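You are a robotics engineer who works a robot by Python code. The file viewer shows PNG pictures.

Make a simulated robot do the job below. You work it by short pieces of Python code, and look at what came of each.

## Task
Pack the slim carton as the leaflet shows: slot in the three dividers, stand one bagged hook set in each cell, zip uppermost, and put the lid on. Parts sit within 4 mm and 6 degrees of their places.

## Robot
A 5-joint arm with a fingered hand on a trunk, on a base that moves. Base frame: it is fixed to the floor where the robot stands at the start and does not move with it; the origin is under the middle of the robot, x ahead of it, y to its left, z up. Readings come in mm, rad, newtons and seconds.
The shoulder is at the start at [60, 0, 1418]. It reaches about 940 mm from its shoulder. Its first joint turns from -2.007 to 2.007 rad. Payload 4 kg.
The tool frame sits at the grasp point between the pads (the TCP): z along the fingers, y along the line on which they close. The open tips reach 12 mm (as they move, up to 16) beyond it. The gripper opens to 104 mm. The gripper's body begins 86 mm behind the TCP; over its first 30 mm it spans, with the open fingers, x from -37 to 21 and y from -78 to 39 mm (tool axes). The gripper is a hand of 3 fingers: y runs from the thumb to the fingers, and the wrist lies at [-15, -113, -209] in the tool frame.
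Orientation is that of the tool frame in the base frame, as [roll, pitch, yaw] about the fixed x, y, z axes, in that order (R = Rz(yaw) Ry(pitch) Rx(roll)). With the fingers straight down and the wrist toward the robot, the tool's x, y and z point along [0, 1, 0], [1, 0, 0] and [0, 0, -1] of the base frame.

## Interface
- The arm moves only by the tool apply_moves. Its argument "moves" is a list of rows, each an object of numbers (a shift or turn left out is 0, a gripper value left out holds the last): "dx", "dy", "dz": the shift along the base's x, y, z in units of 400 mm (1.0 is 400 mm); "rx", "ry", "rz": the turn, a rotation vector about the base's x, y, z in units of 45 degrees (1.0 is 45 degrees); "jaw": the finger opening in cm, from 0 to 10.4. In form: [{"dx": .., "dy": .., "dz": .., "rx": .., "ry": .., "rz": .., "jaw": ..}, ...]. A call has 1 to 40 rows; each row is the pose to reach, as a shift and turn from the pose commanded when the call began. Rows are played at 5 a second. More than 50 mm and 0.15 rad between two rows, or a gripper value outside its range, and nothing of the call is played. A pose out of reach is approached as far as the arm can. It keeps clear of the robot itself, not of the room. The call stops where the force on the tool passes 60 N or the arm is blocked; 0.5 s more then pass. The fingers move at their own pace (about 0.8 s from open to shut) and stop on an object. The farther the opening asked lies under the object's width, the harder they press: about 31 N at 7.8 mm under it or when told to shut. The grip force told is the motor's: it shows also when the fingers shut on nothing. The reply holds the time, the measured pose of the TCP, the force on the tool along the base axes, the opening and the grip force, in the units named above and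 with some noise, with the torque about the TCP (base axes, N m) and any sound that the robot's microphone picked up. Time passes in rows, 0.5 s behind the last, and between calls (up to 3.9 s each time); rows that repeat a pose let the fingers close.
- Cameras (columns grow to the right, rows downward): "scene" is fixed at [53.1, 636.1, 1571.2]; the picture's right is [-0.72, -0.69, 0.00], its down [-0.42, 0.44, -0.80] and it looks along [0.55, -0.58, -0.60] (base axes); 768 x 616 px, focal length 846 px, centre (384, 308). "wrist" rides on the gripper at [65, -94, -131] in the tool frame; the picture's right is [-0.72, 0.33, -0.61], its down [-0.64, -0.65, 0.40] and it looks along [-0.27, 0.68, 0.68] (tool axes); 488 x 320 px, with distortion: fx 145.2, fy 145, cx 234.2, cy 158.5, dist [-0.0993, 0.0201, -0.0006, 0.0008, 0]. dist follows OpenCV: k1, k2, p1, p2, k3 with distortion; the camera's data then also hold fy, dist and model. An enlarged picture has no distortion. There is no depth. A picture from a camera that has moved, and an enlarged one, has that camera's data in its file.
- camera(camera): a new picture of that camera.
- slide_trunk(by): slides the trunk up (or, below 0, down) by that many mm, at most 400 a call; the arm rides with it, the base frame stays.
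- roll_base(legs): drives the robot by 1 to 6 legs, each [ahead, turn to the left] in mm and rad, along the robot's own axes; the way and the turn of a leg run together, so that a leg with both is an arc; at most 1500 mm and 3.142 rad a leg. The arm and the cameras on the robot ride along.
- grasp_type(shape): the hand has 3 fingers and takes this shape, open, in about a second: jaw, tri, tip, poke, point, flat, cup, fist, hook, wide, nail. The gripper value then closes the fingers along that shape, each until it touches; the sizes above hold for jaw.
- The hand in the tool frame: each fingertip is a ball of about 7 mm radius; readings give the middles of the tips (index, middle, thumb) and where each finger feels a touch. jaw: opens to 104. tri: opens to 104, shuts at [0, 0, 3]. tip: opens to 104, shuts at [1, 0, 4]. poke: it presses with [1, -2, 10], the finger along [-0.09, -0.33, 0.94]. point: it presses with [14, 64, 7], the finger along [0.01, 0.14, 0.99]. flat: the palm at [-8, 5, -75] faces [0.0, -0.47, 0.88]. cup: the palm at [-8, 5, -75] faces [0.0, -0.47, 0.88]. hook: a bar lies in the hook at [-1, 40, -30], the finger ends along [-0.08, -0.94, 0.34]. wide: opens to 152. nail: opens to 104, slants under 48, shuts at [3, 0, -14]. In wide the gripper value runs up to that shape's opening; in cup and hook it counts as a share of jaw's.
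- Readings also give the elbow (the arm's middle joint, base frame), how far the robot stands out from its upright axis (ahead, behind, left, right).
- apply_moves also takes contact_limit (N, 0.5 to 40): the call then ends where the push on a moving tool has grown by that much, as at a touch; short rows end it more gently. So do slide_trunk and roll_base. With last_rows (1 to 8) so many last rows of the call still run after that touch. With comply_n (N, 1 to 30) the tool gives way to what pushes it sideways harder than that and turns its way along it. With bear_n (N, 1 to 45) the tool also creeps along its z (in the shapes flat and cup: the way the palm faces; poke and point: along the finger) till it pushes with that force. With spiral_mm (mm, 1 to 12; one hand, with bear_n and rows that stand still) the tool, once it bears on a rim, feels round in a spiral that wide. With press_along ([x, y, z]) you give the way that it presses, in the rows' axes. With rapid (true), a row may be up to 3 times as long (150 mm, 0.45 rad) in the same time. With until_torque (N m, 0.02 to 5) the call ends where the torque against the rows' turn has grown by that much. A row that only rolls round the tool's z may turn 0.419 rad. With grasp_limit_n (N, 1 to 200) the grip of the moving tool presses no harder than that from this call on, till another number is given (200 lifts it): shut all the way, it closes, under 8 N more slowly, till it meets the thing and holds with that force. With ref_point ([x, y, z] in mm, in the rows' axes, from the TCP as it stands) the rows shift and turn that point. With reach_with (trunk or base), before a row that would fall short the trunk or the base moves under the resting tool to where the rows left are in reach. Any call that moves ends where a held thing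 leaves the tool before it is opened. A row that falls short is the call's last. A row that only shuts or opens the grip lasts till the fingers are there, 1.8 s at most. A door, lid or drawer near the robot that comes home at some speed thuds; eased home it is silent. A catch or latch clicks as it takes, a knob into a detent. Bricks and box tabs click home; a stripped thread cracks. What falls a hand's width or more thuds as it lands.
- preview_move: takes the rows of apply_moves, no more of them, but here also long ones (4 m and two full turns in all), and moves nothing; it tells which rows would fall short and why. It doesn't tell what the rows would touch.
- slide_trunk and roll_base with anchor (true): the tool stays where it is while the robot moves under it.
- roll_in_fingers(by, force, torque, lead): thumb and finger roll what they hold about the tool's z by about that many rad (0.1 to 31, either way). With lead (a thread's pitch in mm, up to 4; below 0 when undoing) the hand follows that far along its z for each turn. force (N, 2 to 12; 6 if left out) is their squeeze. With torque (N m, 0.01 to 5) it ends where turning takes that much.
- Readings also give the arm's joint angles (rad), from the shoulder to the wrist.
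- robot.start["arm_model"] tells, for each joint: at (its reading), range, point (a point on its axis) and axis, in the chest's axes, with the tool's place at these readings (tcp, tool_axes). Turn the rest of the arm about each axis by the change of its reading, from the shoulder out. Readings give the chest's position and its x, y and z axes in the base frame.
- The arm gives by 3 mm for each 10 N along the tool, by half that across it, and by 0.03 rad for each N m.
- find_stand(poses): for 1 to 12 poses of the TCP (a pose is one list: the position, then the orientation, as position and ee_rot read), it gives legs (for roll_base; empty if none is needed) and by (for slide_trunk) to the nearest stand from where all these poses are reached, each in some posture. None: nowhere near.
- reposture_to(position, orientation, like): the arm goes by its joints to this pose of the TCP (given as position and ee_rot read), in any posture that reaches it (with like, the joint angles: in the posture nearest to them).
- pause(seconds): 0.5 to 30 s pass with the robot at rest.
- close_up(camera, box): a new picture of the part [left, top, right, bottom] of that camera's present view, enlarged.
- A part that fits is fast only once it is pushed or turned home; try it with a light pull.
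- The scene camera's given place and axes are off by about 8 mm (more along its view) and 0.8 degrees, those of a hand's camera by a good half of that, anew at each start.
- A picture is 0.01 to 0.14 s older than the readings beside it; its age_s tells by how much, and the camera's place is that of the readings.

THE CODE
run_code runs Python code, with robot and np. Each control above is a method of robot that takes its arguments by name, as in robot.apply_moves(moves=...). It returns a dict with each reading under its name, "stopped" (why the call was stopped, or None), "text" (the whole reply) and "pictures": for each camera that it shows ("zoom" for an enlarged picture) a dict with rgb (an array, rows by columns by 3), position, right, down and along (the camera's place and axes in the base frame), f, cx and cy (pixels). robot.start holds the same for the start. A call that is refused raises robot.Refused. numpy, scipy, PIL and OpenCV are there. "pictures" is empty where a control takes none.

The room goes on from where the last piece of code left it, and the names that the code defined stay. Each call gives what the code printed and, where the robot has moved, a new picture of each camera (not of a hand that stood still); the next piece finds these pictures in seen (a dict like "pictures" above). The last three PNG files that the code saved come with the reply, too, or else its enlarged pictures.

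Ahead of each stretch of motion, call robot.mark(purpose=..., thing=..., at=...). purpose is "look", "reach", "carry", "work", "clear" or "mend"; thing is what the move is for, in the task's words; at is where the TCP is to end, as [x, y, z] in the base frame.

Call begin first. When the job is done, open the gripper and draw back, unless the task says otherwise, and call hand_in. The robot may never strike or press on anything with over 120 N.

Request:
begin()

```text
The code runs in /workdir/runs/start0.
time: 0.0
position: [344.5, 27.8, 955.3]
ee_rot: [2.648, -0.047, 1.583]
force: [0.6, 0.7, -0.3]
wrist_torque: [0.03, -0.01, 0.0]
opening: 103.9
finger_force: 0.0
shape: jaw
fingertips: [[6.0, 58.5, 3.1], [-10.8, 58.5, 4.0], [0.3, -59.6, 2.2]]
joint angles: [-0.037, 1.684, 0.0, 2.328, 0.0, -2.011, 0.052]
elbow: [391.9, 10.4, 1341.7]
trunk travel left (down, up): [-931.0, 59.0]
robot x, y, heading: [1.2, 1.3, -0.001]
stands out: [465.0, 286.0, 326.0, 326.0]
chest position: [-0.5, 0.6, 1418.5]
chest axes: [[1.0, 0.0, 0.0], [0.0, 1.0, -0.0001], [0.0, 0.0001, 1.0]]
at 0 s; pictures: scene, wrist
```

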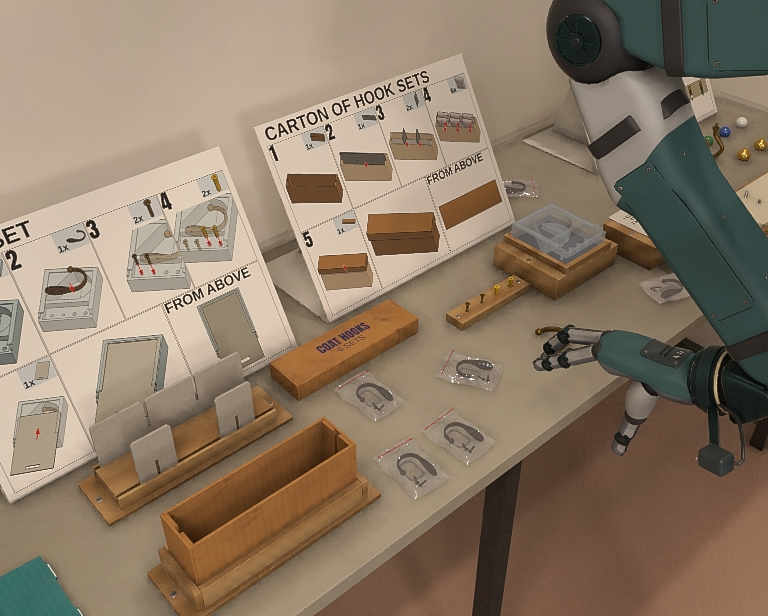

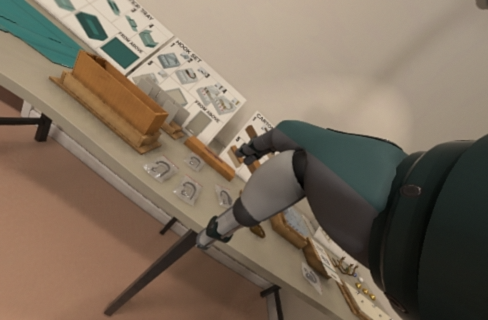

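```python
import numpy as np, cv2, json
from PIL import Image
print(robot.start.keys())
print(robot.start['text'])
for k,v in robot.start['pictures'].items():
    print(k,{kk:(vv if kk!='rgb' else vv.shape) for kk,vv in v.items()})
print(robot.start['arm_model'])
z1=robot.close_up(camera='scene',box=[250,45,520,325])
print(z1['text'])
print({kk:(vv if kk!='rgb' else vv.shape) for kk,vv in z1['pictures']['zoom'].items()})
z2=robot.close_up(camera='scene',box=[70,340,310,540])
z3=robot.close_up(camera='scene',box=[140,400,400,616])
```

```text
dict_keys(['stopped', 'text', 'time', 'position', 'ee_rot', 'force', 'wrist_torque', 'opening', 'finger_force', 'shape', 'fingertips', 'joint angles', 'elbow', 'trunk travel left (down, up)', 'robot x, y, heading', 'stands out', 'chest position', 'chest axes', 'pictures', 'arm_model'])
time: 0.0
position: [344.5, 27.8, 955.3]
ee_rot: [2.648, -0.047, 1.583]
force: [0.6, 0.7, -0.3]
wrist_torque: [0.03, -0.01, 0.0]
opening: 103.9
finger_force: 0.0
shape: jaw
fingertips: [[6.0, 58.5, 3.1], [-10.8, 58.5, 4.0], [0.3, -59.6, 2.2]]
joint angles: [-0.037, 1.684, 0.0, 2.328, 0.0, -2.011, 0.052]
elbow: [391.9, 10.4, 1341.7]
trunk travel left (down, up): [-931.0, 59.0]
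robot x, y, heading: [1.2, 1.3, -0.001]
stands out: [465.0, 286.0, 326.0, 326.0]
chest position: [-0.5, 0.6, 1418.5]
chest axes: [[1.0, 0.0, 0.0], [0.0, 1.0, -0.0001], [0.0, 0.0001, 1.0]]
scene {'position': array([  53.1,  636.1, 1571.2]), 'right': array([-0.7224, -0.6915,  0.    ]), 'down': array([-0.4172,  0.4358, -0.7975]), 'along': array([ 0.5515, -0.5761, -0.6033]), 'f': 846.2, 'cx': 384.0, 'cy': 308.0, 'age_s': 0.026, 'rgb': (616, 768, 3)}
wrist {'position': array([ 198.6,   85.8, 1029.1]), 'right': array([ 0.0104, -0.7517,  0.6594]), 'down': array([-0.3757, -0.6141, -0.694 ]), 'along': array([ 0.9266, -0.2406, -0.2888]), 'f': 145.2, 'cx': 234.2, 'cy': 158.5, 'fy': 145.0, 'dist': array([-0.0993,  0.0201, -0.0006,  0.0008,  0.    ]), 'model': 'radial', 'age_s': 0.022, 'rgb': (320, 488, 3)}
{'at': [-0.03613, 1.68494, 0.0, 2.32809, 0.0, -2.0101, 0.05288], 'range': [[-1.95477, 1.95477], [-0.31416, 2.70526], [0.0, 0.0], [0.03491, 2.56563], [0.0, 0.0], [-2.00713, 2.00713], [-3.00197, 3.00197]], 'point': [[60.0, -0.1, -99.9], [60.0, -0.1, 0.1], [161.0, 3.5, -11.5], [392.7, 11.9, -75.7], [329.9, 9.7, -177.3], [145.5, 3.0, -332.6], [209.0, 5.3, -361.9]], 'axis': [[0.0, 0.0001, -1.0], [-0.0361, 0.9993, 0.0001], [0.0, 0.0, 0.0], [-0.0361, 0.9993, 0.0001], [0.0, 0.0, 0.0], [-0.0361, 0.9993, 0.0001], [0.9075, 0.0329, -0.4188]], 'slides': [False, False, False, False, False, False, False], 'tcp': [344.1, 27.1, -462.4], 'tool_axes': [[-0.014, 0.9987, 0.048], [0.8814, -0.0104, 0.4722], [0.4721, 0.049, -0.8802]]}
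2.20 times; it has an f, cx and cy of its own
{'position': array([  53.1,  636.1, 1571.2]), 'right': array([-0.7224, -0.6915,  0.    ]), 'down': array([-0.4172,  0.4358, -0.7975]), 'along': array([ 0.5515, -0.5761, -0.6033]), 'f': 1861.7, 'cx': 381.8, 'cy': 578.6, 'age_s': 0.026, 'rgb': (616, 768, 3)}
at 0 s; pictures: 002_zoom.png, 003_zoom.png, 004_zoom.png
```

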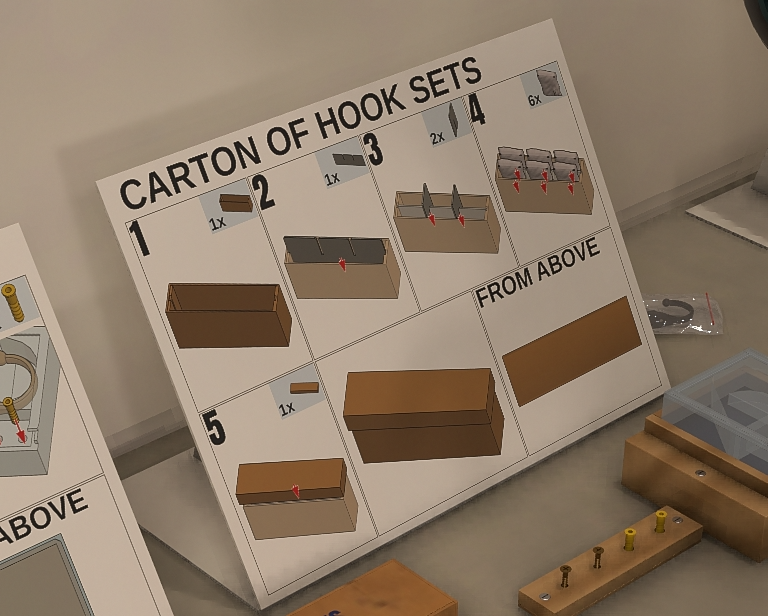

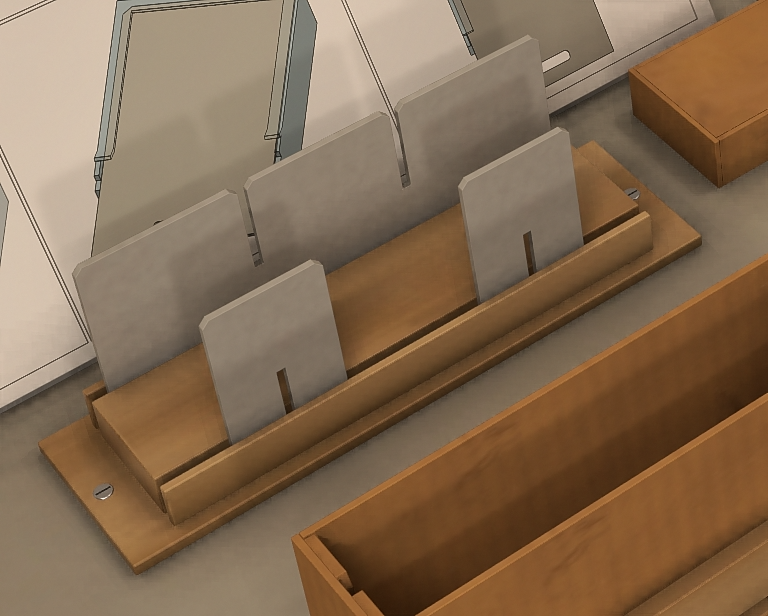

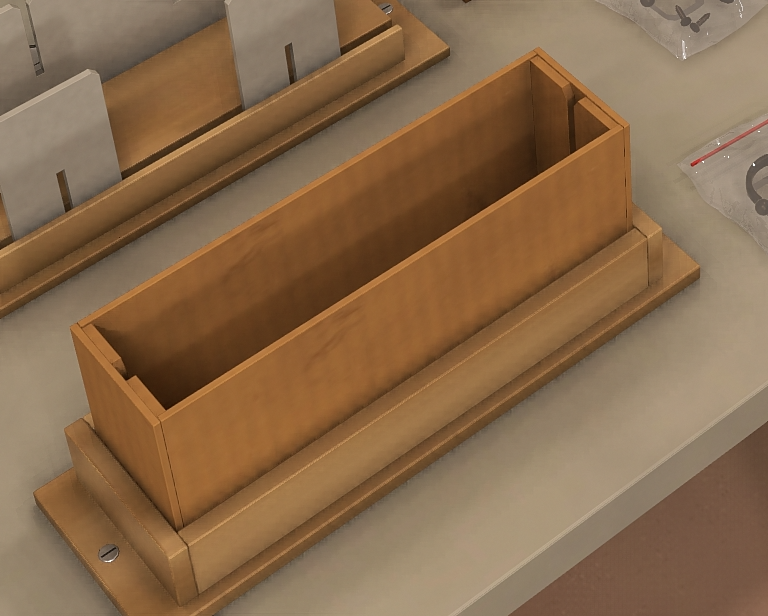

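```python
z1=robot.close_up(camera='scene',box=[380,70,500,170])
z2=robot.close_up(camera='scene',box=[325,340,515,505])
z3=robot.close_up(camera='scene',box=[480,160,720,350])
```

```text
at 0 s; pictures: 005_zoom.png, 006_zoom.png, 007_zoom.png
```

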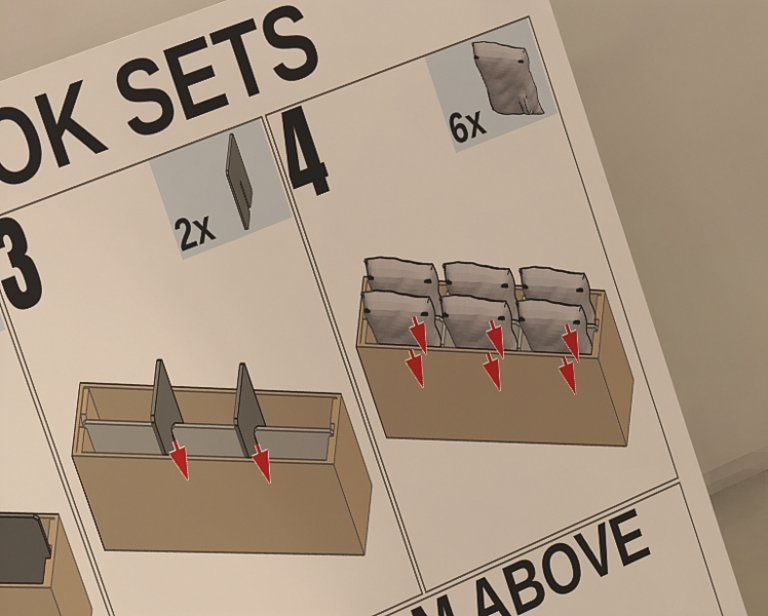

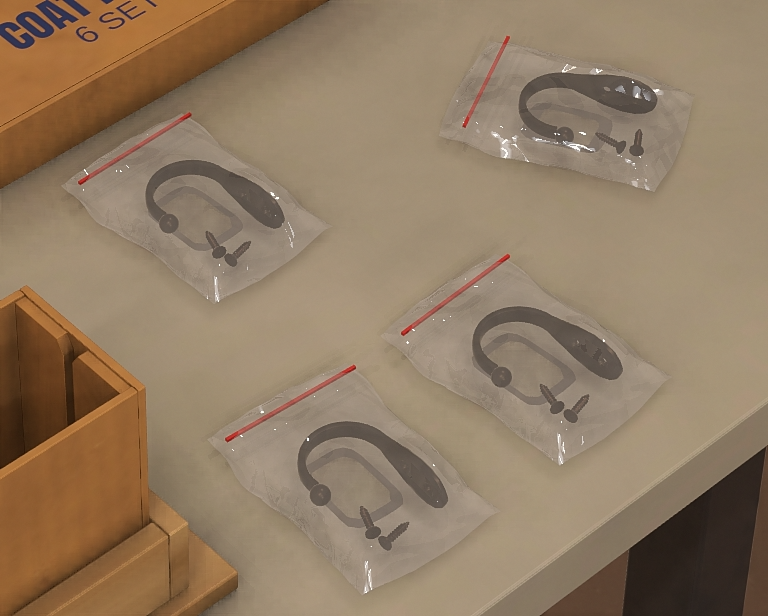

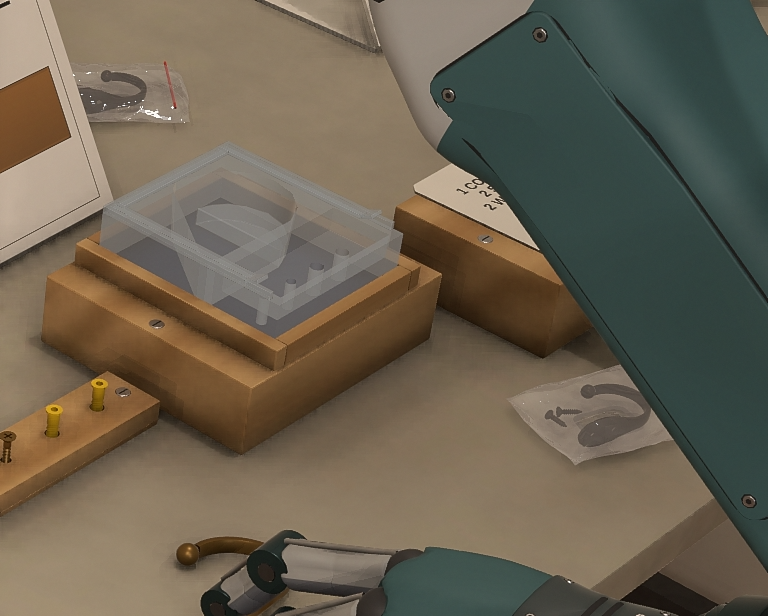

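```python
w1=robot.close_up(camera='wrist',box=[40,30,260,230])
w2=robot.close_up(camera='wrist',box=[200,120,400,320])
w3=robot.close_up(camera='wrist',box=[130,130,250,220])
for w in (w1,w2,w3): print({kk:(vv if kk!='rgb' else vv.shape) for kk,vv in w['pictures']['zoom'].items()})
```

```text
{'position': array([ 198.6,   85.8, 1029.1]), 'right': array([ 0.0104, -0.7517,  0.6594]), 'down': array([-0.3757, -0.6141, -0.694 ]), 'along': array([ 0.9266, -0.2406, -0.2888]), 'f': 205.8, 'cx': 381.7, 'cy': 204.6, 'age_s': 0.022, 'rgb': (321, 488, 3)}
{'position': array([ 198.6,   85.8, 1029.1]), 'right': array([ 0.0104, -0.7517,  0.6594]), 'down': array([-0.3757, -0.6141, -0.694 ]), 'along': array([ 0.9266, -0.2406, -0.2888]), 'f': 206.1, 'cx': 138.6, 'cy': 61.1, 'age_s': 0.022, 'rgb': (321, 488, 3)}
{'position': array([ 198.6,   85.8, 1029.1]), 'right': array([ 0.0104, -0.7517,  0.6594]), 'down': array([-0.3757, -0.6141, -0.694 ]), 'along': array([ 0.9266, -0.2406, -0.2888]), 'f': 484.1, 'cx': 403.8, 'cy': 100.4, 'age_s': 0.022, 'rgb': (321, 488, 3)}
at 0 s; pictures: 008_zoom.png, 009_zoom.png, 010_zoom.png
```

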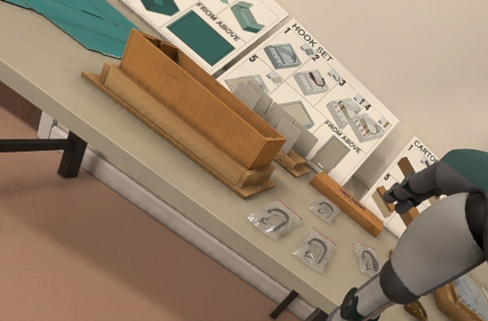

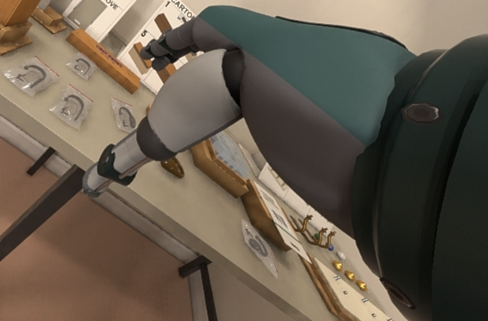

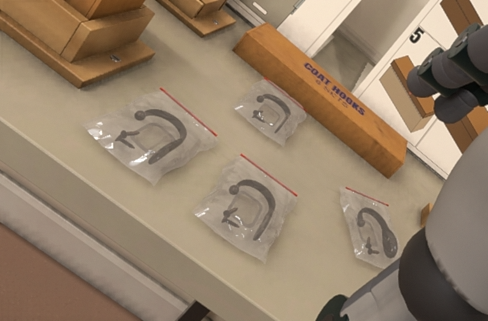

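```python
from scipy.spatial.transform import Rotation as Rot
from scipy.optimize import least_squares
import pickle, os
np.set_printoptions(precision=2,suppress=True,linewidth=160)
PICS={}
def zoom(name,cam,box):
    r=robot.close_up(camera=cam,box=[float(b) for b in box]); p=r['pictures']['zoom']; p['cam']=cam; PICS[name]=p; return p
def Rc(p):
    R=np.array([p['right'],p['down'],p['along']]).T
    U,S,Vt=np.linalg.svd(R); return U@Vt
def ray(p,uv):
    u,v=uv
    if 'dist' in p:
        K=np.array([[p['f'],0,p['cx']],[0,p['fy'],p['cy']],[0,0,1]])
        x,y=cv2.undistortPointsIter(np.array([[[u,v]]],float),K,np.array(p['dist']),None,None,(3,100,1e-9))[0,0]
    else:
        x,y=(u-p['cx'])/p['f'],(v-p['cy'])/p['f']
    d=Rc(p)@np.array([x,y,1.]); return np.array(p['position'],float),d/np.linalg.norm(d)
def proj(p,X):
    X=np.atleast_2d(X).astype(float); c=(X-p['position'])@Rc(p)
    x,y=c[:,0]/c[:,2],c[:,1]/c[:,2]
    if 'dist' in p:
        k1,k2,p1,p2,k3=p['dist']; r2=x*x+y*y; s=1+k1*r2+k2*r2**2+k3*r2**3
        x,y=x*s+2*p1*x*y+p2*(r2+2*x*x),y*s+p1*(r2+2*y*y)+2*p2*x*y
    return np.c_[p['f']*x+p['cx'],p.get('fy',p['f'])*y+p['cy']]
def onz(p,uv,z):
    o,d=ray(p,uv); return o+d*(z-o[2])/d[2]
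def tri(*obs):
    A=np.zeros((3,3));b=np.zeros(3);rs=[]
    for p,uv in obs:
        o,d=ray(p,uv);M=np.eye(3)-np.outer(d,d);A+=M;b+=M@o;rs.append((o,M))
    X=np.linalg.solve(A,b); return X,[round(float(np.linalg.norm(M@(X-o))),1) for o,M in rs]
def show(p,fn,s=2,crop=None,pts=None,grid=50,lines=None):
    im=p['rgb'] if isinstance(p,dict) else p
    x0,y0,x1,y1=crop if crop else (0,0,im.shape[1],im.shape[0])
    im=cv2.resize(np.ascontiguousarray(im[y0:y1,x0:x1]),None,fx=s,fy=s,interpolation=cv2.INTER_CUBIC)
    T=lambda u,v:(int(round((u-x0+.5)*s-.5)),int(round((v-y0+.5)*s-.5)))
    if grid:
        for x in range((x0//grid+1)*grid,x1,grid):
            a=T(x,0)[0]; cv2.line(im,(a,0),(a,8),(255,255,0),1); cv2.putText(im,str(x),(a-12,20),0,.4,(255,255,0),1)
        for y in range((y0//grid+1)*grid,y1,grid):
            a=T(0,y)[1]; cv2.line(im,(0,a),(8,a),(255,255,0),1); cv2.putText(im,str(y),(10,a+4),0,.4,(255,255,0),1)
    if lines is not None:
        for a,b in lines: cv2.line(im,T(*a),T(*b),(0,255,0),1,cv2.LINE_AA)
    if pts is not None:
        for u,v in pts: cv2.drawMarker(im,T(u,v),(0,255,255),cv2.MARKER_CROSS,9,1)
    Image.fromarray(im).save(fn)
PICS['s0']=robot.start['pictures']['scene'];PICS['w0']=robot.start['pictures']['wrist']
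PICS['w0_bags']=w3['pictures']['zoom']
p=zoom('w0_cart','wrist',[45,40,185,160]); show(p,'a.png',2)
p=zoom('s0_bags','scene',[325,340,515,505])
p=zoom('s0_cart','scene',[140,400,400,616])
p=zoom('s0_rack','scene',[70,340,310,540])
p=zoom('s0_lid','scene',[260,285,430,410]); show(p,'b.png',1)
show(PICS['w0_bags'],'c.png',2)
```

```text
at 0 s; pictures: a.png, b.png, c.png
```

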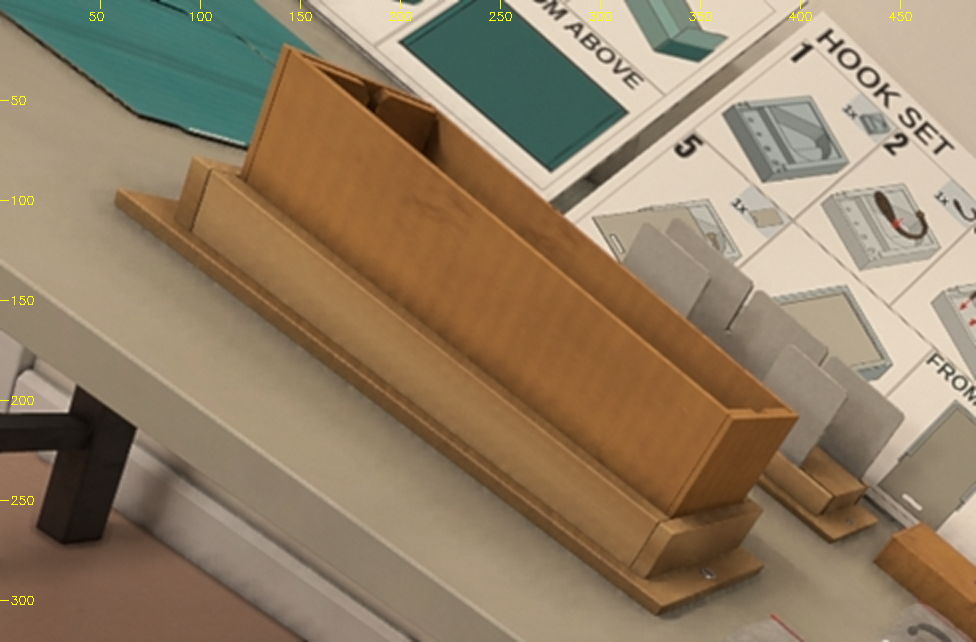

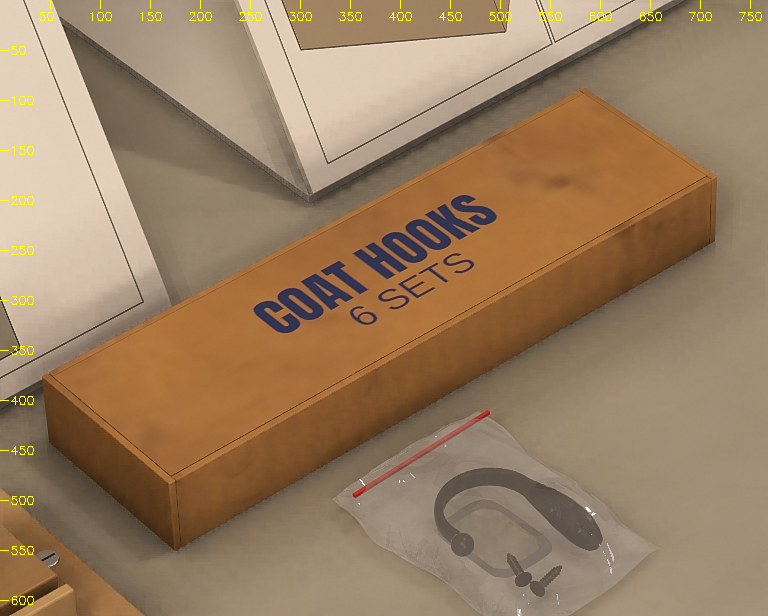

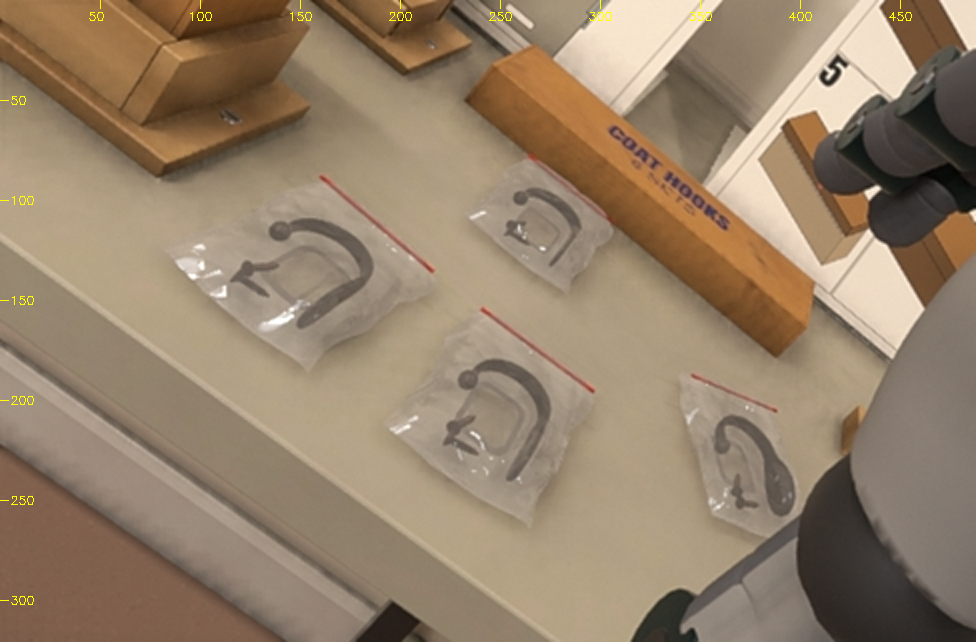

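```python
P=PICS
h=lambda u,v:((u+.5)/2-.5,(v+.5)/2-.5)
M={
'cart near-left top':((P['s0_cart'],(160,419)),(P['w0_cart'],h(285,44))),
'cart near-right top':((P['s0_cart'],(630,125)),(P['w0_cart'],h(729,418))),
'cart far-right top':((P['s0_cart'],(539,47)),(P['w0_cart'],h(799,414))),
'base near-right top':((P['s0_cart'],(699,265)),(P['w0_cart'],h(660,601))),
'base near-right bot':((P['s0_cart'],(699,280)),(P['w0_cart'],h(657,615))),
'zipA l':((P['s0_bags'],(227,439)),(P['w0_bags'],h(321,177))),
'zipA r':((P['s0_bags'],(355,367)),(P['w0_bags'],h(433,271))),
'zipB l':((P['s0_bags'],(403,333)),(P['w0_bags'],h(482,309))),
'zipB r':((P['s0_bags'],(509,256)),(P['w0_bags'],h(594,391))),
'zipC l':((P['s0_bags'],(80,183)),(P['w0_bags'],h(529,156))),
'zipC r':((P['s0_bags'],(191,114)),(P['w0_bags'],h(609,220))),
'zipD l':((P['s0_bags'],(464,127)),(P['w0_bags'],h(692,375))),
'zipD r':((P['s0_bags'],(508,37)),(P['w0_bags'],h(777,411))),
'ballA':((P['s0_bags'],(320,495)),(P['w0_bags'],h(280,230))),
'ballB':((P['s0_bags'],(500,377)),(P['w0_bags'],h(468,379))),
'ballC':((P['s0_bags'],(168,223)),(P['w0_bags'],h(520,199))),
'lid nl bot':((P['s0_lid'],(177,550)),(P['w0_bags'],h(466,99))),
'lid nl top':((P['s0_lid'],(173,484)),(P['w0_bags'],h(492,66))),
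'lid nr bot':((P['s0_lid'],(715,240)),(P['w0_bags'],h(778,357))),
'lid nr top':((P['s0_lid'],(717,179)),(P['w0_bags'],h(808,326))),
'lid fr top':((P['s0_lid'],(586,89)),(P['w0_bags'],h(814,284))),
'lid fl top':((P['s0_lid'],(42,377)),(P['w0_bags'],h(535,44))),
'rack nr top':((P['s0_rack'],(701,236)),(P['w0_bags'],h(405,63))),
}
for k,v in M.items(): print(k,*tri(*v))
```

```text
cart near-left top [529.73 400.97 902.26] [5.6, 5.6]
cart near-right top [515.09 196.94 898.73] [5.5, 5.5]
cart far-right top [571.52 191.71 899.45] [4.3, 4.3]
base near-right top [499.25 174.75 812.47] [5.9, 5.9]
base near-right bot [500.51 173.63 803.01] [4.9, 4.9]
zipA l [539.22 138.56 813.9 ] [5.4, 5.4]
zipA r [532.44  85.47 812.58] [5.0, 5.0]
zipB l [532.27  62.06 811.39] [5.0, 5.0]
zipB r [532.71   7.06 809.17] [4.4, 4.4]
zipC l [663.68  85.63 812.25] [4.2, 4.2]
zipC r [660.59  33.66 812.71] [4.8, 4.8]
zipD l [589.51 -34.98 807.79] [3.5, 3.5]
zipD r [612.82 -87.39 805.81] [3.0, 3.0]
ballA [503.1  133.26 811.06] [5.4, 5.4]
ballB [497.99  52.01 807.36] [5.1, 5.1]
ballC [629.73  75.86 807.89] [4.7, 4.7]
lid nl bot [692.48 129.57 802.39] [3.8, 3.8]
lid nl top [693.02 128.95 826.63] [4.4, 4.4]
lid nr bot [682.89 -92.61 795.75] [2.7, 2.7]
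lid nr top [681.7  -91.43 822.64] [2.2, 2.2]
lid fr top [746.23 -98.37 820.68] [3.0, 3.0]
lid fl top [756.96 123.89 826.81] [3.6, 3.6]
rack nr top [669.52 159.95 809.55] [4.9, 4.9]
at 0 s; pictures: none, as the robot has not moved
```

```python
p=zoom('s0_bagA','scene',[365,420,475,508]); show(p,'a.png',1)
p=zoom('s0_bagE','scene',[465,140,590,240]); show(p,'b.png',1)
p=zoom('s0_bagF','scene',[600,230,725,330]); show(p,'c.png',1)
s=P['s0']
for n,uv in dict(bagE=(518,187),bagF=(665,288),edge1=(300,607),edge2=(520,455),edge3=(700,320),leafL=(327,320),leafR=(515,222),leaf2R=(297,345),leaf2L=(12,502),hook=(545,331),wall1=(240,262),wall2=(540,125)).items(): print(n,onz(s,uv,802))
```

```text
bagE [ 834.06 -539.75  802.  ]
bagF [ 476.18 -437.88  802.  ]
edge1 [466.58 328.92 802.  ]
edge2 [429.39   2.02 802.  ]
edge3 [ 398.28 -400.35  802.  ]
leafL [796.78 -18.87 802.  ]
leafR [ 763.09 -435.32  802.  ]
leaf2R [785.34  50.38 802.  ]
leaf2L [809.83 467.62 802.  ]
hook [ 548.73 -220.29  802.  ]
wall1 [1010.69  -26.18  802.  ]
wall2 [ 961.02 -788.34  802.  ]
at 0 s; pictures: a.png, b.png, c.png
```

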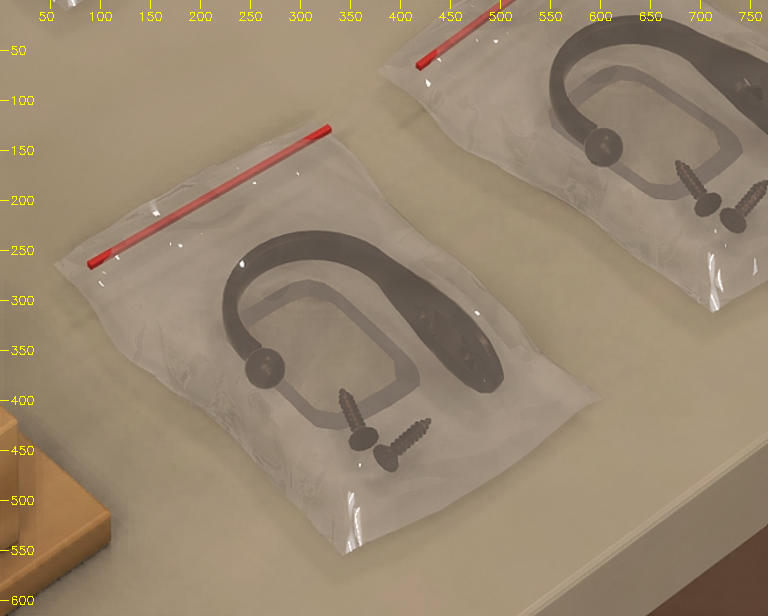

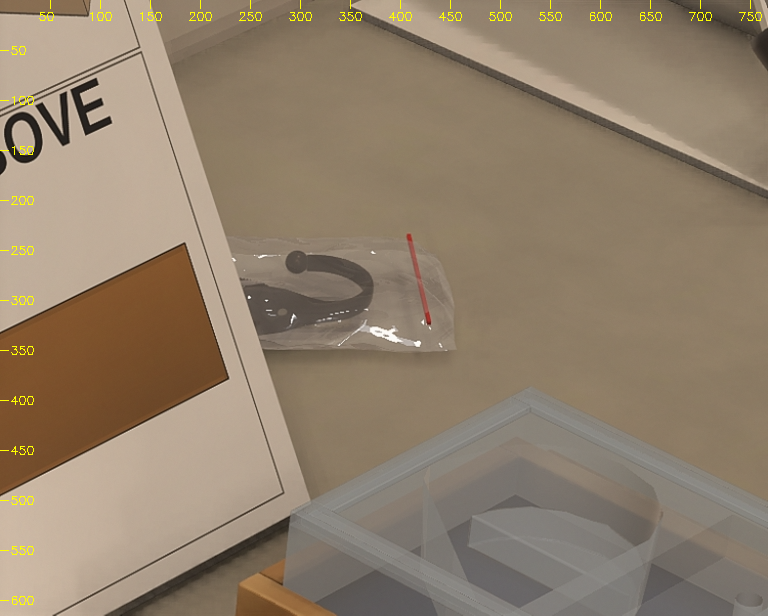

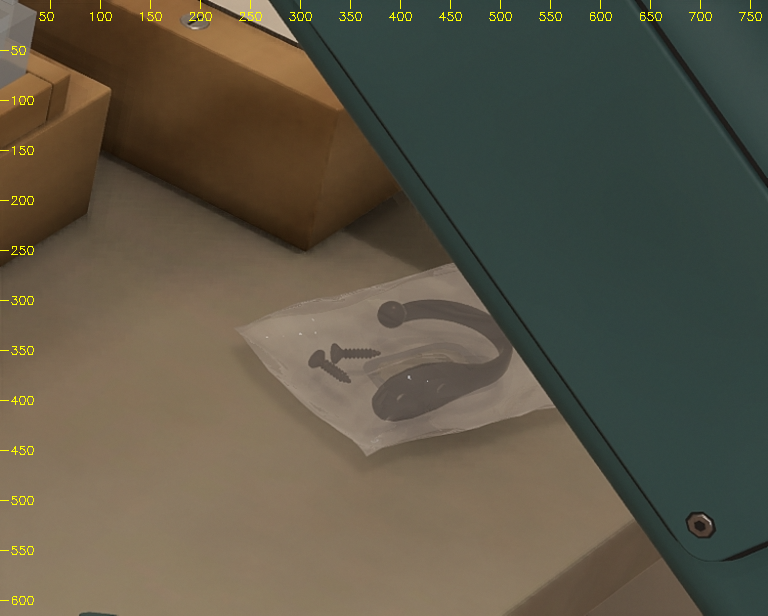

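```python
def Rof(r): return Rot.from_euler('xyz',r['ee_rot']).as_matrix()
def tips(r): return np.array(r['position'])+np.array(r['fingertips'])@Rof(r).T
S=robot.start
p=zoom('s0_hand','scene',[505,315,685,465]); show(p,'a.png',1,pts=proj(p,tips(S)))
p=zoom('w0_hand','wrist',[180,120,310,260]); show(p,'b.png',2,pts=proj(p,tips(S)))
print(tips(S))
print(robot.find_stand(poses=[[720,280,880,np.pi,0,np.pi/2-0.07]]))
for x in (800,850,900,950,1000,1050,1100):
    print(x,robot.find_stand(poses=[[x,0,880,np.pi,0,np.pi/2]])['text'])
```

```text
[[397.42  33.27 980.54]
 [398.05  16.53 978.96]
 [293.04  28.89 925.17]]
{'stopped': None, 'text': 'legs: [[0.0, 1.107], [335.4, 0.0], [0.0, -1.107]]\nby: 0.0', 'legs': [[0.0, 1.107], [335.4, 0.0], [0.0, -1.107]], 'by': 0.0, 'pictures': {}}
800 legs: [[150.0, 0.0], [0.0, -0.262]]
by: -100.0
850 legs: [[150.0, 0.0], [0.0, -0.262]]
by: -200.0
900 legs: [[150.0, 0.0], [0.0, -0.262]]
by: -300.0
950 legs: [[150.0, 0.0]]
by: -300.0
1000 legs: None
by: None
1050 legs: None
by: None
1100 legs: None
by: None
at 0 s; pictures: scene, wrist, a.png, b.png
```

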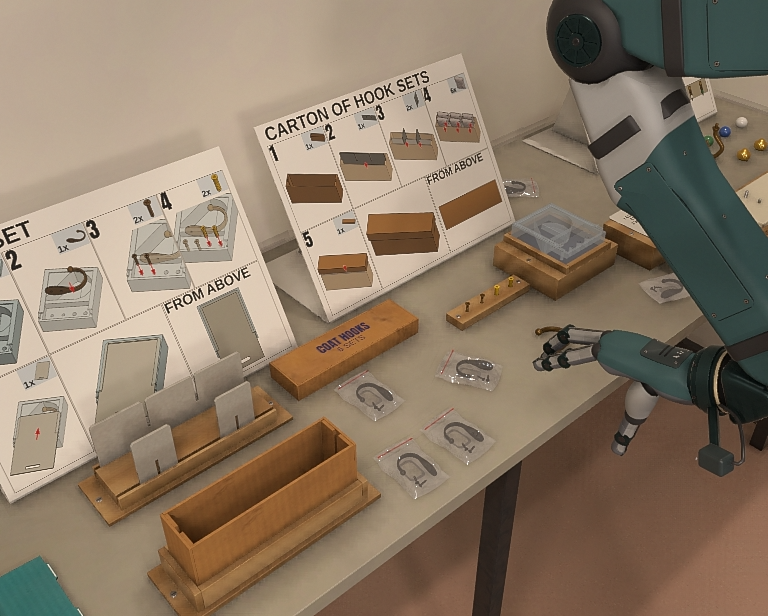

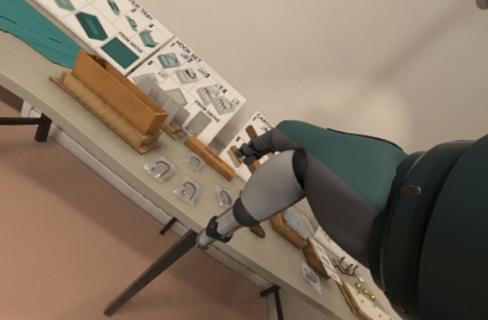

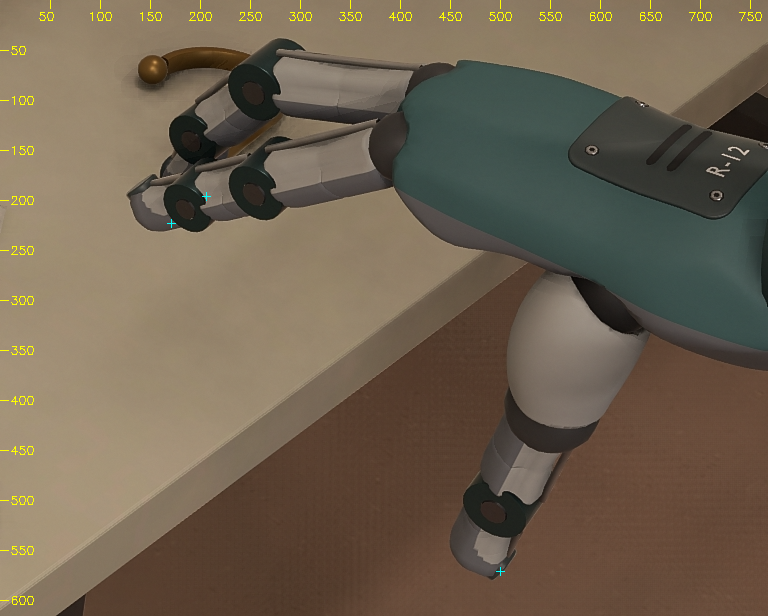

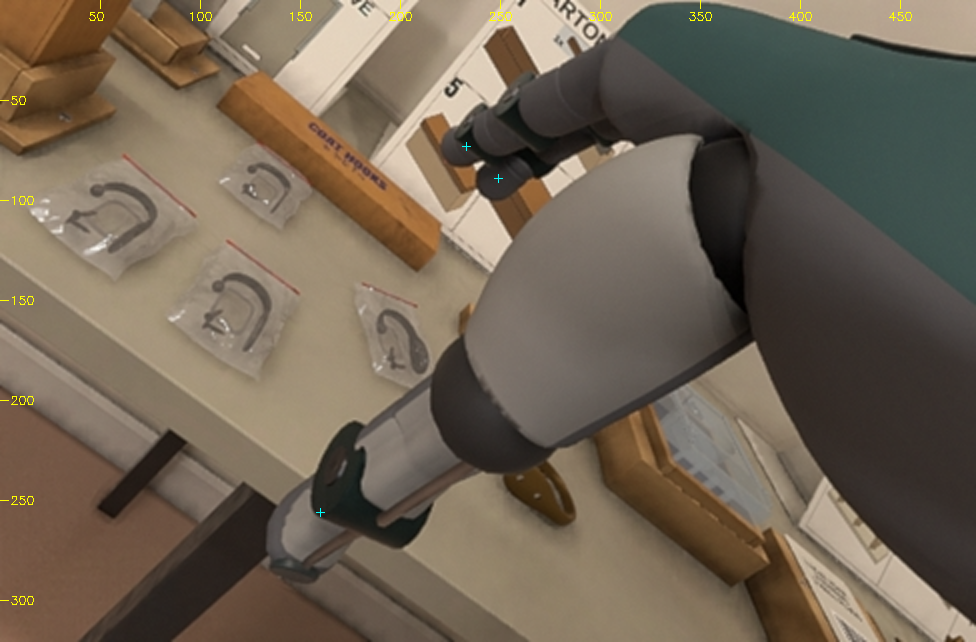

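```python
p=zoom('s0_cR','scene',[275,405,403,508]); show(p,'a.png',1)
p=zoom('s0_cL','scene',[135,500,263,603]); show(p,'b.png',1)
p=zoom('s0_leaf2','scene',[320,100,448,203]); show(p,'c.png',1)
```

```text
at 0 s; pictures: a.png, b.png, c.png
```

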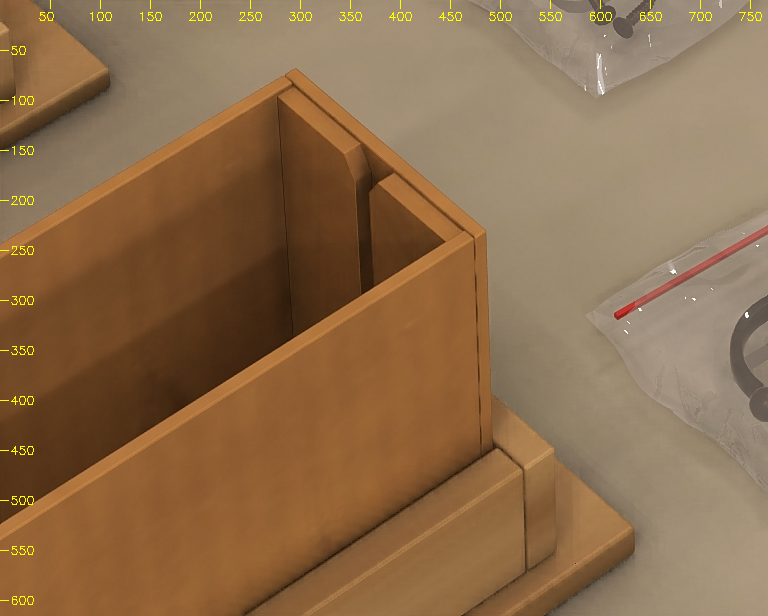

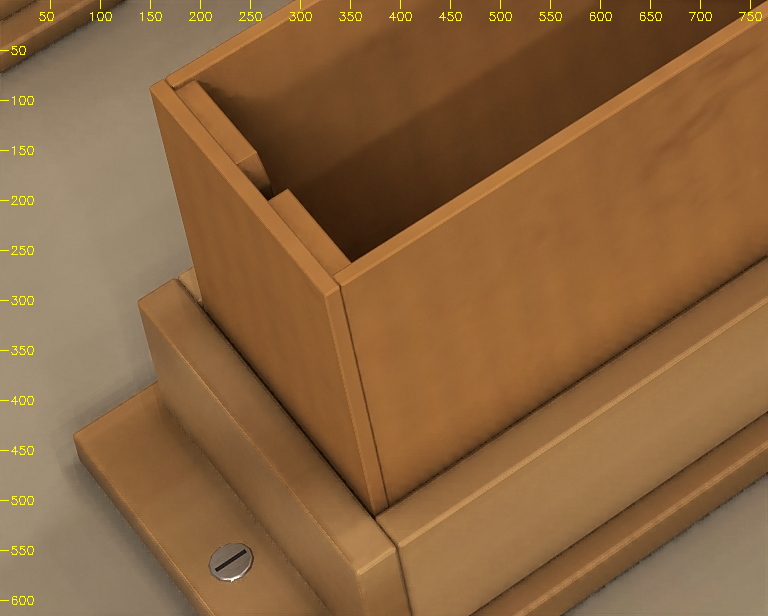

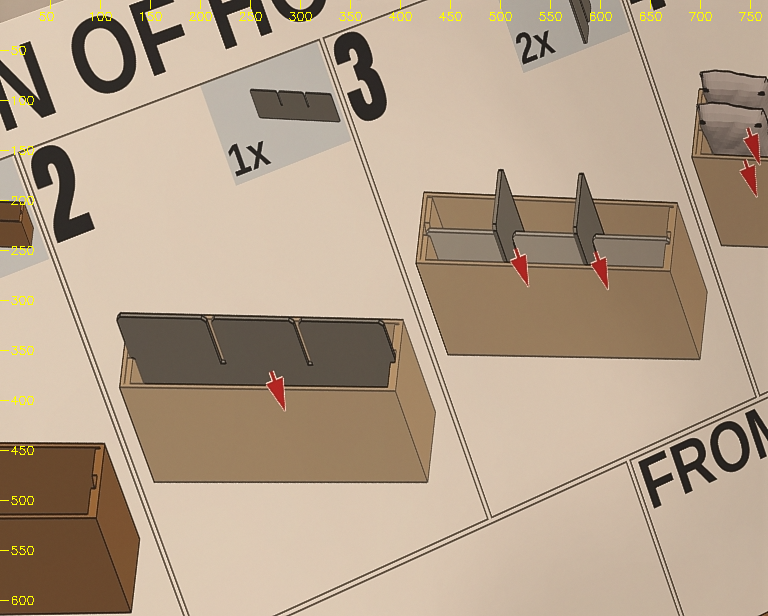

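```python
p=zoom('s0_rR','scene',[175,340,303,443]); show(p,'a.png',1)
p=zoom('s0_rL','scene',[70,395,230,528]); show(p,'b.png',1)
p=zoom('w0_rack','wrist',[125,70,205,150]); show(p,'c.png',2)
```

```text
at 0 s; pictures: a.png, b.png, c.png
```

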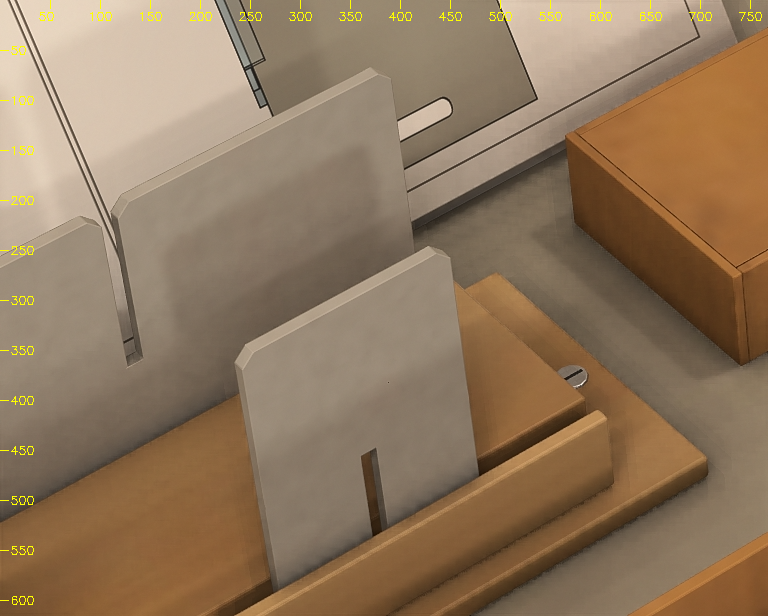

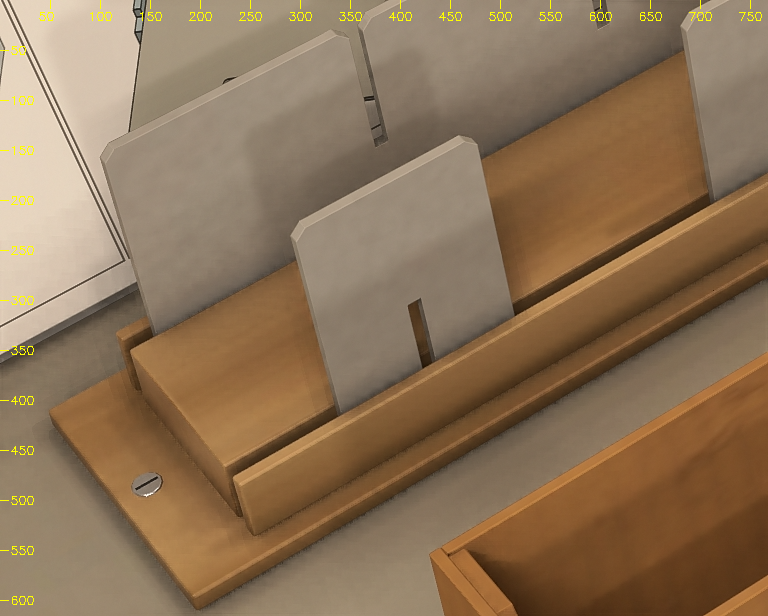

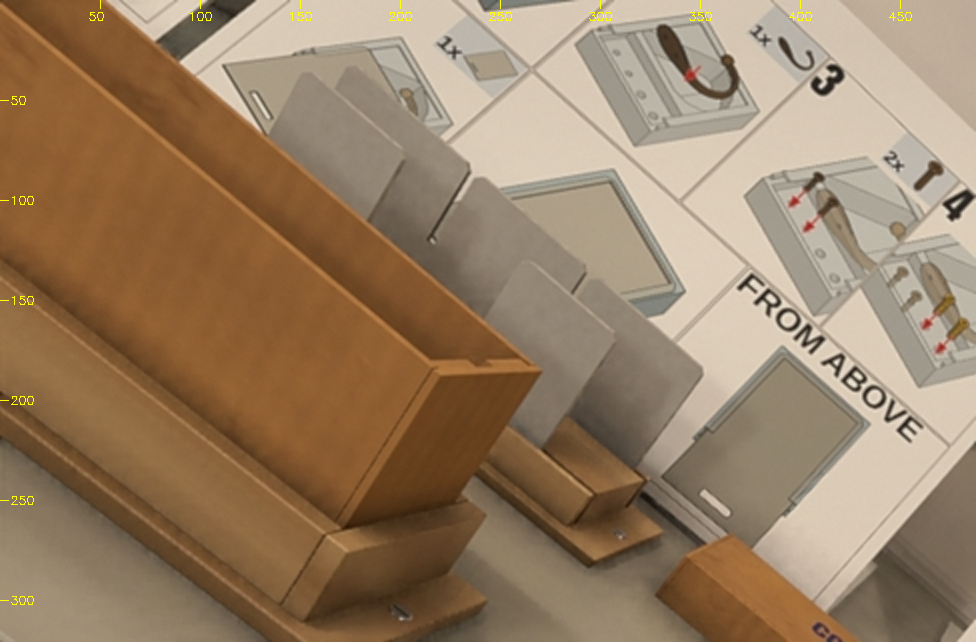

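```python
OBS=[]   # (pic name, point name, uv, sigma px)
def ob(pic,name,uv,sg=1.5,s=1):
    u,v=uv; OBS.append((pic,name,((u+.5)/s,(v+.5)/s),sg))
KNOWN={'idx0':(tips(S)[0],2.0),'thb0':(tips(S)[2],2.5)}
ob('s0_hand','idx0',(155,206),3);ob('s0_hand','thb0',(482,549),3)
ob('w0_hand','idx0',(463,146),2,2)
KNOWN['mid0']=(tips(S)[1],0.7); ob('w0_hand','mid0',(498,177),1.5,2)
ob('s0_cL','cNL',(329,296));ob('s0_cL','cFL',(150,88));ob('s0_cR','cNR',(486,233));ob('s0_cR','cFR',(295,68))
ob('w0_cart','cNL',(285,44),.7,2);ob('w0_cart','cNR',(729,418),.7,2);ob('w0_cart','cFR',(799,414),.7,2)
ob('w0_rack','cNR',(437,375),1,2);ob('w0_rack','cFR',(542,370),1,2)
ob('s0_cR','cNRb',(493,448),2);ob('w0_rack','cNRb',(349,527),1,2)
ob('s0_cL','cNLb',(375,517),2);ob('w0_cart','cNLb',(241,179),1,2)
ob('s0_cL','scrCL',(231,561))
ob('s0_rR','scrRR',(572,375));ob('w0_rack','scrRR',(619,536),1,2);ob('w0_bags','scrRR',(431,45),1,2)
ob('s0_rL','scrRL',(146,483))
for n,a,b in [('zAl',(227,439),(321,177)),('zAr',(355,367),(433,271)),('zBl',(403,333),(482,309)),('zBr',(509,256),(594,391)),('zCl',(80,183),(529,156)),('zCr',(191,114),(609,220)),('zDl',(464,127),(692,375)),('zDr',(508,37),(777,411)),('bA',(320,495),(280,230)),('bB',(500,377),(468,379)),('bC',(168,223),(520,199))]:
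    ob('s0_bags',n,a,1.5);ob('w0_bags',n,b,1,2)
for n,a,b in [('lNLb',(177,550),(466,99)),('lNL',(173,484),(492,66)),('lNRb',(715,241),(778,357)),('lNR',(717,179),(808,326)),('lFR',(586,89),(814,284)),('lFL',(42,377),(535,44))]:
    ob('s0_lid',n,a,1.5);ob('w0_bags',n,b,1,2)
ob('s0_lid','lFLb',(49,441))
# divider features (front faces)
ob('s0_rR','LDr',(391,79),2);ob('w0_rack','LDr',(702,373),1.5,2)
ob('s0_rR','X2r',(450,258),2);ob('w0_rack','X2r',(613,339),1.5,2)
ob('s0_rL','X1r',(477,145),2);ob('w0_rack','X1r',(404,159),1.5,2)
ob('s0_rL','LDs1',(382,144),2);ob('w0_rack','LDs1',(432,241),1.5,2)
SAMEZ=[['cNL','cFL','cNR','cFR'],['cNRb','cNLb'],['lNL','lNR','lFR','lFL'],['lNLb','lNRb','lFLb'],['scrRR','scrRL','scrCL'],['zAl','zAr','zBl','zBr','zCl','zCr','zDl','zDr'],['bA','bB','bC'],['X1r','X2r']]
SAMEXY=[('cNR','cNRb'),('cNL','cNLb'),('lNL','lNLb'),('lNR','lNRb'),('lFL','lFLb')]
RECT=[('cNL','cNR','cFR','cFL'),('lNL','lNR','lFR','lFL')]
CAL={'scene':np.zeros(6),'wrist':np.zeros(6)}
def cor(p,cal=None):
    c=(cal or CAL)[p.get('cam') or ('wrist' if 'dist' in p else 'scene')]
    q=dict(p);R=Rc(p); q['position']=np.array(p['position'])+R@c[3:]; R=R@Rot.from_rotvec(c[:3]).as_matrix()
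    q['right'],q['down'],q['along']=R.T; return q
PT={};EXTRA=[]
def bundle(verbose=True):
    names=sorted({o[1] for o in OBS}); ix={n:i for i,n in enumerate(names)}
    X0=[]
    for n in names:
        if n in PT: X0.append(PT[n]); continue
        oo=[(cor(P[o[0]]),o[2]) for o in OBS if o[1]==n]
        X0.append(KNOWN[n][0] if n in KNOWN else (tri(*oo)[0] if len({tuple(o[0]['position'].round()) for o in oo})>1 else onz(*oo[0],850)))
    bypic={}
    for o in OBS: bypic.setdefault(o[0],[]).append(o)
    mov=sorted({tuple(np.round(P[k]['position'],0)) for k in bypic if P[k].get('cam')=='wrist'}); 
    nm=len(mov)
    def res(x,det=False):
        cal={'scene':x[:6],'wrist':x[6:12]}; dm=x[12:12+6*nm].reshape(-1,6); X=x[12+6*nm:].reshape(-1,3); r=[];D=[]
        r+=list(x[:3]/0.009)+list(x[3:6]/np.array([5,5,9]))+list(x[6:9]/0.006)+list(x[9:12]/np.array([3,3,5]))
        r+=list((dm/np.array([.002,.002,.002,.3,.3,.3])).ravel())
        for k,oo in bypic.items():
            c2=cal
            if P[k].get('cam')=='wrist': c2={'wrist':cal['wrist']+dm[mov.index(tuple(np.round(P[k]['position'],0)))]}
            q=cor(P[k],c2); e=proj(q,X[[ix[o[1]] for o in oo]])-np.array([o[2] for o in oo])
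            r+=list((e/np.array([o[3] for o in oo])[:,None]).ravel())
            if det: D+=[(k,o[1],ee,o[3]) for o,ee in zip(oo,e)]
        g=lambda n:X[ix[n]]
        for n,(v,sg) in KNOWN.items():
            if n in ix: r+=list((g(n)-v)/sg)
        for G in SAMEZ:
            zz=np.array([g(n)[2] for n in G if n in ix]); r+=list((zz-zz.mean())/0.25)
        for a,b in SAMEXY: r+=list((g(a)-g(b))[:2]/0.3)
        for a,b,c,d in RECT:
            r+=list((g(a)+g(c)-g(b)-g(d))[:2]/0.3); r.append((np.linalg.norm(g(a)-g(c))-np.linalg.norm(g(b)-g(d)))/0.3)
        for f in EXTRA: r+=list(np.atleast_1d(f(g)))
        return D if det else np.array(r)
    x0=np.r_[CAL['scene'],CAL['wrist'],np.zeros(6*nm),np.ravel(X0)]
    sol=least_squares(res,x0,x_scale='jac',loss='soft_l1',f_scale=2.0)
    CAL['scene'],CAL['wrist']=sol.x[:6].copy(),sol.x[6:12].copy()
    for n in names: PT[n]=sol.x[12+6*nm:].reshape(-1,3)[ix[n]].copy()
    sd=np.sqrt(np.diag(np.linalg.pinv(sol.jac.T@sol.jac)))[12+6*nm:].reshape(-1,3)
    print('cost',round(sol.cost,1),'n',len(sol.fun)-len(x0),{k:(np.degrees(v[:3]),v[3:]) for k,v in CAL.items()})
    for k,n,e,sg in res(sol.x,True):
        if np.linalg.norm(e)>2.5*sg: print('  big',k,n,e)
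    if verbose:
        for n in (names if verbose is True else verbose): print(n,PT[n],sd[ix[n]])
bundle()
```

```text
cost 27.1 n 82 {'scene': (array([-0.21,  0.55,  0.45]), array([-1.32,  1.77, 11.4 ])), 'wrist': (array([-0.19,  0.19,  0.07]), array([ 1.34, -0.25,  9.55]))}
  big w0_cart cNR [ 1.96 -0.06]
  big w0_rack cNRb [-3.02  0.19]
LDr [729.76 172.59 888.93] [2.24 1.36 2.2 ]
LDs1 [742.48 303.31 850.83] [2.21 1.29 2.31]
X1r [689.14 305.39 888.82] [1.85 1.18 1.9 ]
X2r [678.84 199.42 888.88] [1.87 1.17 1.9 ]
bA [499.94 127.94 811.73] [1.93 1.43 2.17]
bB [490.74  50.52 811.67] [2.07 1.6  2.18]
bC [620.18  71.99 811.63] [2.2  1.5  2.17]
cFL [587.28 388.62 898.23] [1.6  1.14 1.52]
cFR [567.86 184.64 898.34] [1.56 0.97 1.49]
cNL [532.27 393.78 898.36] [1.55 1.15 1.52]
cNLb [532.3  393.94 840.62] [1.58 1.17 1.61]
cNR [512.85 189.92 898.11] [1.54 0.99 1.47]
cNRb [512.97 189.7  840.78] [1.56 1.02 1.59]
idx0 [396.41  32.91 979.65] [1.54 1.25 1.28]
lFL [747.4  116.55 827.47] [2.13 1.15 1.96]
lFLb [747.43 116.67 802.38] [2.14 1.18 2.02]
lFR [726.87 -94.86 827.41] [2.53 1.48 1.96]
lNL [685.42 122.43 827.5 ] [2.03 1.18 1.96]
lNLb [685.41 122.45 802.44] [2.03 1.18 2.02]
lNR [664.99 -88.8  827.44] [2.43 1.58 1.96]
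lNRb [665.03 -88.77 802.41] [2.44 1.58 2.02]
mid0 [397.98  16.14 979.19] [0.69 0.69 0.67]
scrCL [564.19 405.7  808.51] [1.68 1.22 2.04]
scrRL [727.57 390.56 808.51] [1.93 1.26 2.04]
scrRR [704.77 154.03 808.51] [1.95 1.14 2.01]
thb0 [293.78  29.39 924.97] [1.67 1.92 1.99]
zAl [535.13 132.81 814.91] [1.92 1.35 2.07]
zAr [526.28  81.69 814.92] [2.01 1.44 2.08]
zBl [524.79  59.48 814.89] [2.05 1.49 2.08]
zBr [522.26   7.69 814.89] [2.16 1.63 2.08]
zCl [654.24  80.77 814.87] [2.2  1.41 2.07]
zCr [650.67  29.45 814.94] [2.32 1.55 2.08]
zDl [575.33 -32.28 814.86] [2.31 1.71 2.08]
zDr [595.18 -81.16 814.85] [2.46 1.87 2.08]
at 0 s; pictures: none, as the robot has not moved
```

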